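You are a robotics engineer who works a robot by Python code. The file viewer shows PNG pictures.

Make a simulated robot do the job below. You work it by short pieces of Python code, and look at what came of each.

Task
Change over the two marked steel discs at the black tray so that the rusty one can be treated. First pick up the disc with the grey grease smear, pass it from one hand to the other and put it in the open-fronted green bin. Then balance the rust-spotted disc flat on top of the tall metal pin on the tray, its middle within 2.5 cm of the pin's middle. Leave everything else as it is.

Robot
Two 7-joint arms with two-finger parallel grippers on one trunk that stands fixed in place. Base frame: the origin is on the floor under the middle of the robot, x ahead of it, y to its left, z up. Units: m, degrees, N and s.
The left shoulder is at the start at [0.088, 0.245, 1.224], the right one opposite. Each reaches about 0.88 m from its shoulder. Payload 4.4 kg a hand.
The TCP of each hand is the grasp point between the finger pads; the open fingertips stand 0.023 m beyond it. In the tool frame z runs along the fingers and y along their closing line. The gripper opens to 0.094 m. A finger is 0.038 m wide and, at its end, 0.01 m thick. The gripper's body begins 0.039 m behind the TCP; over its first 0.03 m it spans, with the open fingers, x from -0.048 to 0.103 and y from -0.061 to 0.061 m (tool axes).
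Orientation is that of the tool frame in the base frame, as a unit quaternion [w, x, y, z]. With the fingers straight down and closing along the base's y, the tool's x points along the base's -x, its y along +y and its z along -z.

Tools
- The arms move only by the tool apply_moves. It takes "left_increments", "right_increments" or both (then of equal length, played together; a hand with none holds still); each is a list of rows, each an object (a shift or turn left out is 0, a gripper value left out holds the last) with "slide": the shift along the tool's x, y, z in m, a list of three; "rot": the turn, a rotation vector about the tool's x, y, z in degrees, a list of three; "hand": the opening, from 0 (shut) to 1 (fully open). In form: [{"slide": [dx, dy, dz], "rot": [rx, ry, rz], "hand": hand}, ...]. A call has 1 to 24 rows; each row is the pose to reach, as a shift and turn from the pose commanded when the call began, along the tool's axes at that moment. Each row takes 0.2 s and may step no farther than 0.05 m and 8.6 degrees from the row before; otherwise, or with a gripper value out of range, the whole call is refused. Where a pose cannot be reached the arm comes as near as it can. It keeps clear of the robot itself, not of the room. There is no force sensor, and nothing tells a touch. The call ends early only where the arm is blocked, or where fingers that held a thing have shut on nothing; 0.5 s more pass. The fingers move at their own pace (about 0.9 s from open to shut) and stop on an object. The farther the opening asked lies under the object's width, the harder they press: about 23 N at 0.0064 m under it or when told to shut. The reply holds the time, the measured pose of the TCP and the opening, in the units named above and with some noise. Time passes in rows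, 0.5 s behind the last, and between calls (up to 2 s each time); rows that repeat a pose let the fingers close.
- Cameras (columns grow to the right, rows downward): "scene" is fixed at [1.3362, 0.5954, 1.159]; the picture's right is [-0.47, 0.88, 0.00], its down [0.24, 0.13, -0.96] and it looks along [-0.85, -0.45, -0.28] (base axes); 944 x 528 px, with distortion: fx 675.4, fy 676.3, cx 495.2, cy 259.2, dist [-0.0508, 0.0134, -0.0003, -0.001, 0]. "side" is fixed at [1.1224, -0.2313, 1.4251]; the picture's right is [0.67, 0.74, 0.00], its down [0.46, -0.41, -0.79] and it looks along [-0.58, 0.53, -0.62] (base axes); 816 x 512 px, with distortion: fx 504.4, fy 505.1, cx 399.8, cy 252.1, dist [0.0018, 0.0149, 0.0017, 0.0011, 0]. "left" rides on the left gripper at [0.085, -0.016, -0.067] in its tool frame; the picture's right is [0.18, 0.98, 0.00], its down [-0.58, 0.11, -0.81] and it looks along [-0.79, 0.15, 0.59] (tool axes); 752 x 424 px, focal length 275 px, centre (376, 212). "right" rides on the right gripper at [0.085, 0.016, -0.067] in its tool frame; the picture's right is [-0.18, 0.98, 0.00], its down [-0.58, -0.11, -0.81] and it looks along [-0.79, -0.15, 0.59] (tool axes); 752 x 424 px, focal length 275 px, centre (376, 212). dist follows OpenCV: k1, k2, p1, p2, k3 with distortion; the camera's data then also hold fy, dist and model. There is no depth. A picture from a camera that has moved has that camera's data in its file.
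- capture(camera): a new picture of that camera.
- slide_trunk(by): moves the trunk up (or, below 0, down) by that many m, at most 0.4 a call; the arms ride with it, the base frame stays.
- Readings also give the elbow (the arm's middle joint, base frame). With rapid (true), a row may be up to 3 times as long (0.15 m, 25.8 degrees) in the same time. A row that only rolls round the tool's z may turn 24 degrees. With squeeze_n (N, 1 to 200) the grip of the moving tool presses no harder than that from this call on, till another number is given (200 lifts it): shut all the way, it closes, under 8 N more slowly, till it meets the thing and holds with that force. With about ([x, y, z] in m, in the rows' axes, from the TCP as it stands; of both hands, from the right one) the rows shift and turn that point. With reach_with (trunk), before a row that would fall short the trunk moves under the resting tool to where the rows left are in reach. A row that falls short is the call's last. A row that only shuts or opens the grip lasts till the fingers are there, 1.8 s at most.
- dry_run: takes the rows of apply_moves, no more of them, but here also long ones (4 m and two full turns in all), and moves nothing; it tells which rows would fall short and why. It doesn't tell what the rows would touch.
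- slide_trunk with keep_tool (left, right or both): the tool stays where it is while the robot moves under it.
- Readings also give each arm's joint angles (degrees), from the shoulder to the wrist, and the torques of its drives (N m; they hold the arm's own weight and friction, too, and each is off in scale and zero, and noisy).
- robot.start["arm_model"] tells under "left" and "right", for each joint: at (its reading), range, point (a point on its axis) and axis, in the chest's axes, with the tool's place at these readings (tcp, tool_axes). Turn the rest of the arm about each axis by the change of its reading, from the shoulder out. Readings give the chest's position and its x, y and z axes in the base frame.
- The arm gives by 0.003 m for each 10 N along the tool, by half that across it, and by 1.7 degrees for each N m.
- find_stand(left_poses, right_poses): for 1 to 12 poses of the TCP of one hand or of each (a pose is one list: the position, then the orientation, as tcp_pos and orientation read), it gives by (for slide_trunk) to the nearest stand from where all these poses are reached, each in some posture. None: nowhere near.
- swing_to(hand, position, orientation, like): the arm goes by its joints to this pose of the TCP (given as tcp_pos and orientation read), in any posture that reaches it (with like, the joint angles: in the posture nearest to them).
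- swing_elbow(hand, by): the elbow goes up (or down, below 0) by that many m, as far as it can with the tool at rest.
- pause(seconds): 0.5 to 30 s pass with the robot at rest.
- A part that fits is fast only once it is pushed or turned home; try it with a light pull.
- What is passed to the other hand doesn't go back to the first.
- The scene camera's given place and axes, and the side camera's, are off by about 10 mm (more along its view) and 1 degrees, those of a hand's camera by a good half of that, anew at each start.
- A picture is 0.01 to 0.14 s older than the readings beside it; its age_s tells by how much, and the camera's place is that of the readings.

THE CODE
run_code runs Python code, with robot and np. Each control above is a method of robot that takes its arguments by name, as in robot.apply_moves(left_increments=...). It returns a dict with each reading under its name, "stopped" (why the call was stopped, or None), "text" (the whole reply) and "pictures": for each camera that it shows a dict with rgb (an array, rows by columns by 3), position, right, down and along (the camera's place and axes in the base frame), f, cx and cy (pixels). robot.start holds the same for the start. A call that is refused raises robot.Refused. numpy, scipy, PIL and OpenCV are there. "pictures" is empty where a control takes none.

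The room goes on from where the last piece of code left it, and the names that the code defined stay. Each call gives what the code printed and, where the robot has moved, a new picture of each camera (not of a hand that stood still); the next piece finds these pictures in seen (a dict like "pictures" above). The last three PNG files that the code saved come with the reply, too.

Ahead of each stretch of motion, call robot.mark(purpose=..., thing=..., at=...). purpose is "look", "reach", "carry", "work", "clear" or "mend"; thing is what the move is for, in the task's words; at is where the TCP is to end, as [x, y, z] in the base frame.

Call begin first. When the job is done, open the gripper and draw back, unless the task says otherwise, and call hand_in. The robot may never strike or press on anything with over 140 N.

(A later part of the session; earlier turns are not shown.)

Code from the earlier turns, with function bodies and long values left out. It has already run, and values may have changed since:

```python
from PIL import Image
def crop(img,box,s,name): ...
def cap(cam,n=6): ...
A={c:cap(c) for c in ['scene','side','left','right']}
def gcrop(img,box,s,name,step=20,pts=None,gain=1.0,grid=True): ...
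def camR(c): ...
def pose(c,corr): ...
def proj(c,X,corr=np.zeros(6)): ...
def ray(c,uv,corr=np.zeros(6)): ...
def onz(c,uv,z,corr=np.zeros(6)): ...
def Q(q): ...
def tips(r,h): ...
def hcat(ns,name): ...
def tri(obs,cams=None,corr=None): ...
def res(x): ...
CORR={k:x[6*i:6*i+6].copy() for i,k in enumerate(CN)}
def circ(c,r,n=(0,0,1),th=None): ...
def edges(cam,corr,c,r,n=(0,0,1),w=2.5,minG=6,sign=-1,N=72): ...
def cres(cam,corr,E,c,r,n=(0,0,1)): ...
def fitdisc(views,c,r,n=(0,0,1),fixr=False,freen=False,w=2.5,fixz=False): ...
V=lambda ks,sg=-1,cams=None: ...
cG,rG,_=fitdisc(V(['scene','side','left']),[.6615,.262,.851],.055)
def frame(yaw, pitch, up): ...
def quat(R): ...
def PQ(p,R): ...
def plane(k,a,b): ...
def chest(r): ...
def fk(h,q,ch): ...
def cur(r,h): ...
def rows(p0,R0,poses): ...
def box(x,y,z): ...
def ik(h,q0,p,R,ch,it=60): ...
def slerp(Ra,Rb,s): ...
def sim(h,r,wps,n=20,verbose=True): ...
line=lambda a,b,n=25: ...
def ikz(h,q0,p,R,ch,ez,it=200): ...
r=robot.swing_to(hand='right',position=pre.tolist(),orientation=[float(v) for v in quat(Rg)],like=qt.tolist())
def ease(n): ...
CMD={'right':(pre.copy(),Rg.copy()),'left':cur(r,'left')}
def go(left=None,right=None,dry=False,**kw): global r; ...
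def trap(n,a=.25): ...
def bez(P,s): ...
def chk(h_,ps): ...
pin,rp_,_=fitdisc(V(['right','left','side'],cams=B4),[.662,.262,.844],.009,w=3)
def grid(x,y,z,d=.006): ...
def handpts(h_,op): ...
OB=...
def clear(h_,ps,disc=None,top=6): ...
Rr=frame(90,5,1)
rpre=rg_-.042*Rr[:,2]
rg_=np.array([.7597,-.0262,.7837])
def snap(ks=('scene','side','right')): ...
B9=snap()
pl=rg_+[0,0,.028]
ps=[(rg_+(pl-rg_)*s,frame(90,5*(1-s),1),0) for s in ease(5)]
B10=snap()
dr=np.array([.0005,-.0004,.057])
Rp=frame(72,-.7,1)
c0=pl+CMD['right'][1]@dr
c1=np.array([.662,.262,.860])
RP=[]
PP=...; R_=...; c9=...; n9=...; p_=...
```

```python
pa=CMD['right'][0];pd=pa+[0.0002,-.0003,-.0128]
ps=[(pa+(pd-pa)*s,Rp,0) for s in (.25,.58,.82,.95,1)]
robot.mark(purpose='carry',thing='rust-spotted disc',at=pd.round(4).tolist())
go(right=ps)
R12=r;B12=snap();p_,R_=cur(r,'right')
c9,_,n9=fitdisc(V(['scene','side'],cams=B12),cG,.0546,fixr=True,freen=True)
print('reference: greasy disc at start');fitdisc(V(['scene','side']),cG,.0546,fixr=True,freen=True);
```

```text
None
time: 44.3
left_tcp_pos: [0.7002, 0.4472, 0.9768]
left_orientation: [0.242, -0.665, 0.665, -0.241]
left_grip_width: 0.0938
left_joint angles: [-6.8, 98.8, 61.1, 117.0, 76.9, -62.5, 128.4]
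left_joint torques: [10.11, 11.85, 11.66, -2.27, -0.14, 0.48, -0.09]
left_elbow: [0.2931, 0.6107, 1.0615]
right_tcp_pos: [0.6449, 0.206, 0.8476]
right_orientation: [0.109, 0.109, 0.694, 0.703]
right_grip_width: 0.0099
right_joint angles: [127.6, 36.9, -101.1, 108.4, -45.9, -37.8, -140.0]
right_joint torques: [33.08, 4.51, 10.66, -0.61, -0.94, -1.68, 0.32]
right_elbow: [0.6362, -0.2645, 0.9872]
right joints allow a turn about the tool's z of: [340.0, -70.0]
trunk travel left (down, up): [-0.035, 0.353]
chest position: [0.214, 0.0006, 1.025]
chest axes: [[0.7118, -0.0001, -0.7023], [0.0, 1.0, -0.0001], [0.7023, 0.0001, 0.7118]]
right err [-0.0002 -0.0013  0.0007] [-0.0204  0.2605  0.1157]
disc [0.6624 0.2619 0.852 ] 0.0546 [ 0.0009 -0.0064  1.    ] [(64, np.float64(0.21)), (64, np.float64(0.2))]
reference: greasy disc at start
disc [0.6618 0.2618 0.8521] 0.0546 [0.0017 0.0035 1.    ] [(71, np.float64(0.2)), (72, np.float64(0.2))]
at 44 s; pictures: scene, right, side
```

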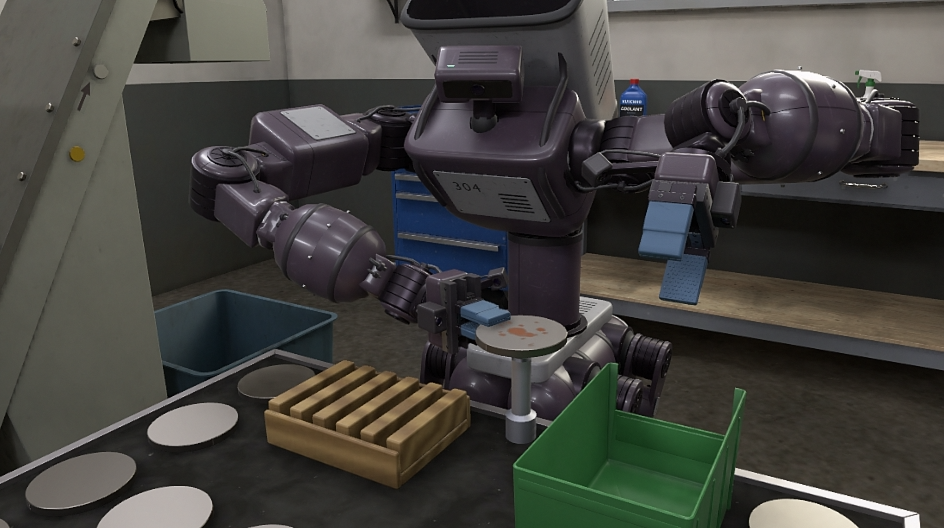

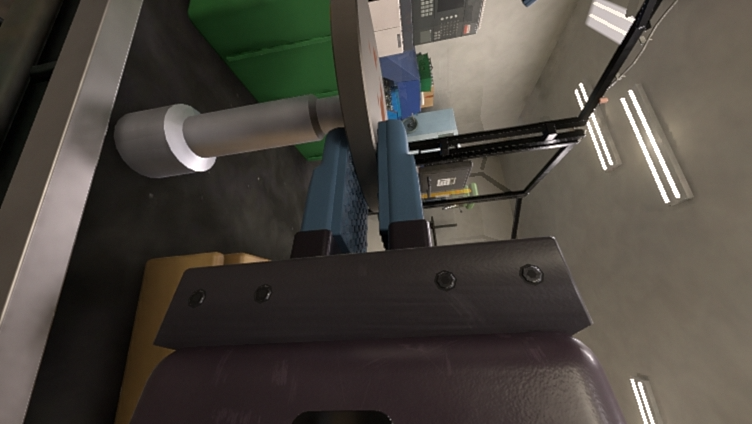

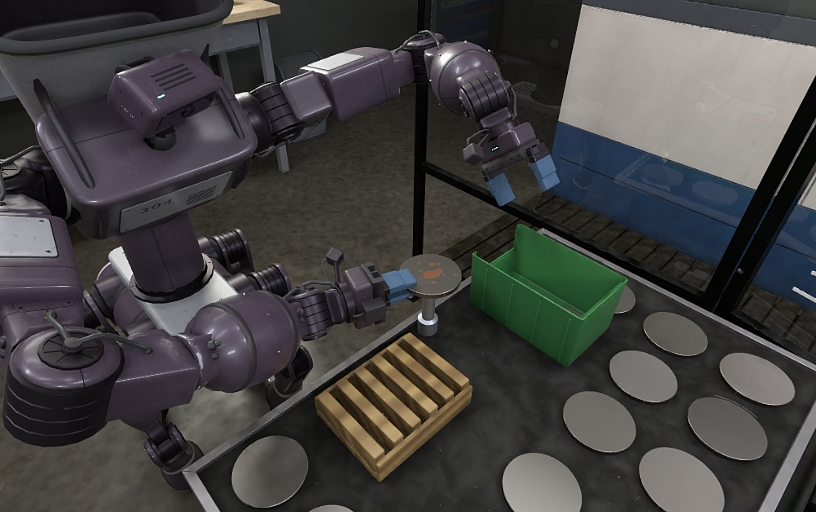

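```python
pe=pd-.12*frame(72,0,1)[:,2]+[0,0,.06]
robot.mark(purpose='clear',thing='rust-spotted disc',at=pe.round(4).tolist())
go(right=[(pd,Rp,hh) for hh in(.15,.21,.32,.5)])
B13=snap()
c9,_,n9=fitdisc(V(['scene','side'],cams=B13),cG,.0546,fixr=True,freen=True)
BK=[(bez([pd,pd-.09*frame(72,0,1)[:,2],pe],s),Rp,min(1,.5+.12*(i+1))) for i,s in enumerate(ease(7))]
OB['rustpin']=([.612,.2074,.843],[.712,.317,.8525])
chk('right',BK);clear('right',BK)
if np.linalg.norm(c9-cG)<.004 and n9[2]>np.cos(np.radians(2)) and go(right=BK,dry=True)=='every row is in reach':
    go(right=BK)
```

```text
None
time: 46.5
left_tcp_pos: [0.6999, 0.4471, 0.9768]
left_orientation: [0.242, -0.665, 0.665, -0.241]
left_grip_width: 0.0938
left_joint angles: [-6.8, 98.8, 61.1, 117.0, 76.9, -62.4, 128.4]
left_joint torques: [10.28, 11.52, 11.86, -2.26, -0.13, 0.39, -0.12]
left_elbow: [0.2931, 0.6107, 1.0615]
right_tcp_pos: [0.6444, 0.2057, 0.8479]
right_orientation: [0.109, 0.11, 0.694, 0.703]
right_grip_width: 0.047
right_joint angles: [127.5, 36.9, -101.0, 108.4, -45.9, -37.9, -139.9]
right_joint torques: [30.58, 4.54, 7.82, -0.09, -0.44, -0.71, 0.28]
right_elbow: [0.6352, -0.263, 0.9856]
right joints allow a turn about the tool's z of: [340.0, -70.0]
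trunk travel left (down, up): [-0.035, 0.353]
chest position: [0.2137, 0.0005, 1.025]
chest axes: [[0.712, 0.0, -0.7021], [0.0, 1.0, 0.0], [0.7021, 0.0, 0.712]]
right err [-0.0007 -0.0016  0.001 ] [-0.0077  0.1799  0.1952]
disc [0.6629 0.2619 0.8521] 0.0546 [ 0.002  -0.0017  1.    ] [(68, np.float64(0.21)), (61, np.float64(0.21))]
right 7 max step [np.float64(0.02906381220376288), 0]
[(('fing', 'rustpin'), 0.0238, 0), (('fing', 'pin'), 0.0285, 0), (('body', 'pallet'), 0.0315, 0), (('fing', 'pallet'), 0.0355, 1), (('body', 'rustpin'), 0.0388, 0), (('wrist', 'pallet'), 0.0548, 0)]
dry: every row is in reach
None
time: 48.8
left_tcp_pos: [0.6999, 0.4471, 0.977]
left_orientation: [-0.242, 0.665, -0.664, 0.242]
left_grip_width: 0.0938
left_joint angles: [-6.8, 98.8, 61.1, 117.0, 76.9, -62.5, 128.4]
left_joint torques: [10.35, 11.17, 11.77, -2.33, -0.12, 0.4, -0.15]
left_elbow: [0.2931, 0.6107, 1.0615]
right_tcp_pos: [0.6087, 0.0945, 0.9086]
right_orientation: [0.111, 0.109, 0.694, 0.703]
right_grip_width: 0.092
right_joint angles: [131.2, 56.3, -101.9, 129.9, -43.3, -38.5, -143.5]
right_joint torques: [26.2, 4.31, 7.06, -0.98, -0.55, -0.48, 0.33]
right_elbow: [0.6094, -0.3771, 1.04]
right joints allow a turn about the tool's z of: [360.0, -60.0]
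trunk travel left (down, up): [-0.035, 0.353]
chest position: [0.2137, 0.0005, 1.025]
chest axes: [[0.712, 0.0, -0.7022], [0.0, 1.0, 0.0], [0.7022, 0.0, 0.712]]
right err [0.0007 0.0013 0.0017] [-0.0456  0.1014 -0.0454]
at 49 s; pictures: scene, right, side
```

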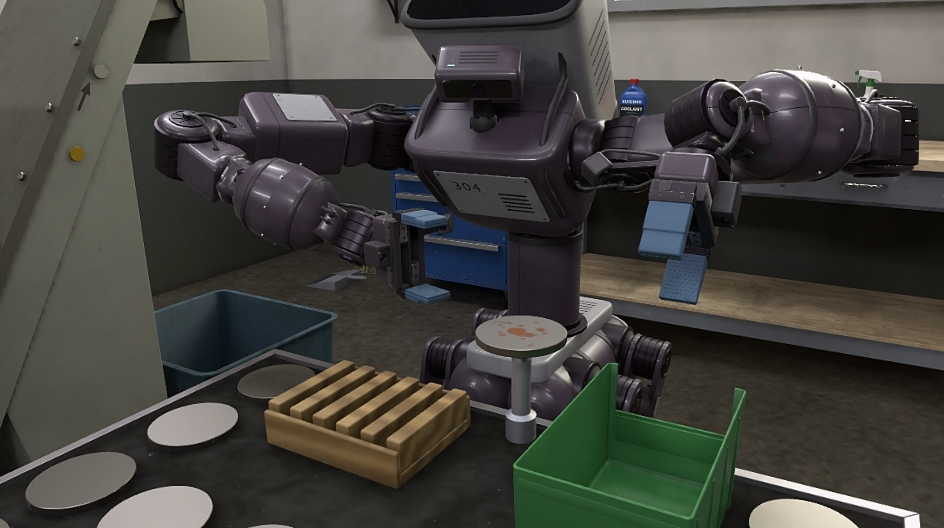

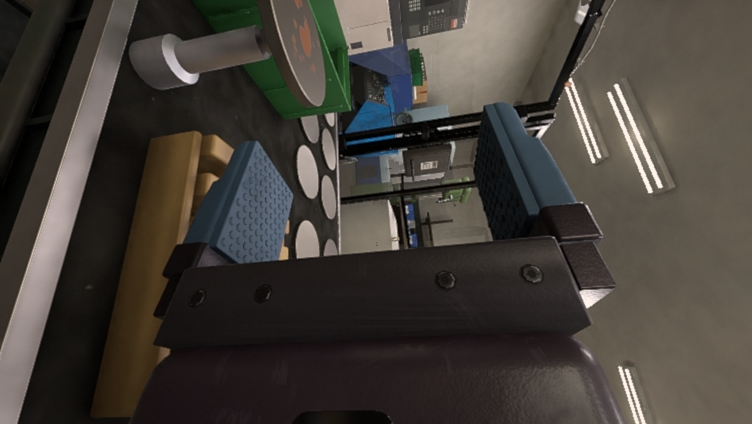

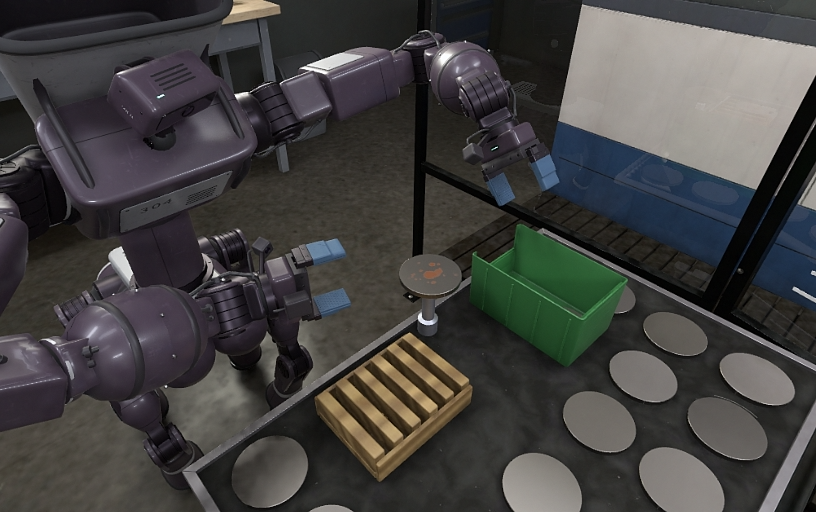

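```python
F=snap(('scene','side','left'))
c9,_,n9=fitdisc(V(['scene','side'],cams=F),cG,.0546,fixr=True,freen=True)
print('offset from pin mm',1000*np.linalg.norm(c9[:2]-pin[:2]),'tilt',np.degrees(np.arccos(n9[2])))
d=np.abs(F['side']['rgb'].astype(int)-A['side']['rgb']).clip(0,85).astype(np.uint8)*3
Image.fromarray(d).save('a.png');Image.fromarray(F['left']['rgb']).save('b.png')
```

```text
disc [0.6629 0.2619 0.8521] 0.0546 [ 0.0023 -0.001   1.    ] [(71, np.float64(0.21)), (72, np.float64(0.2))]
offset from pin mm 0.9442330875430711 tilt 0.1447842039709972
at 49 s; pictures: a.png, b.png
```

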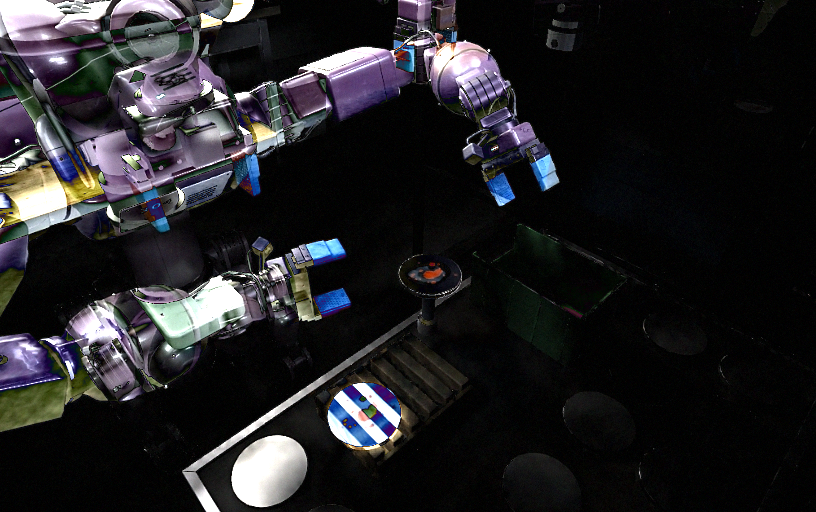

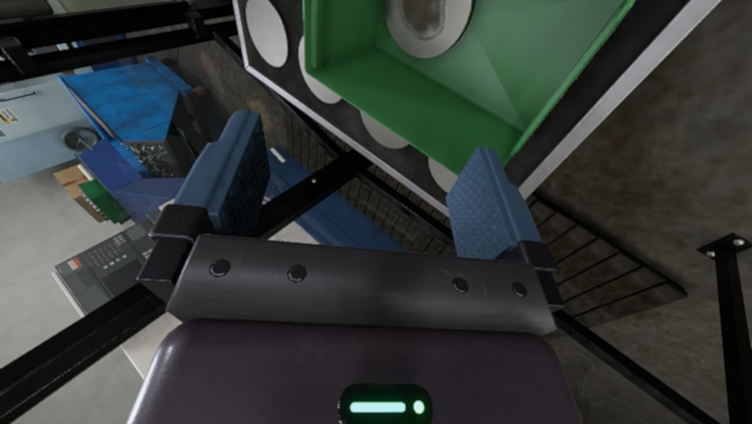

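Request:
hand_in()

```text
Handed in.
```

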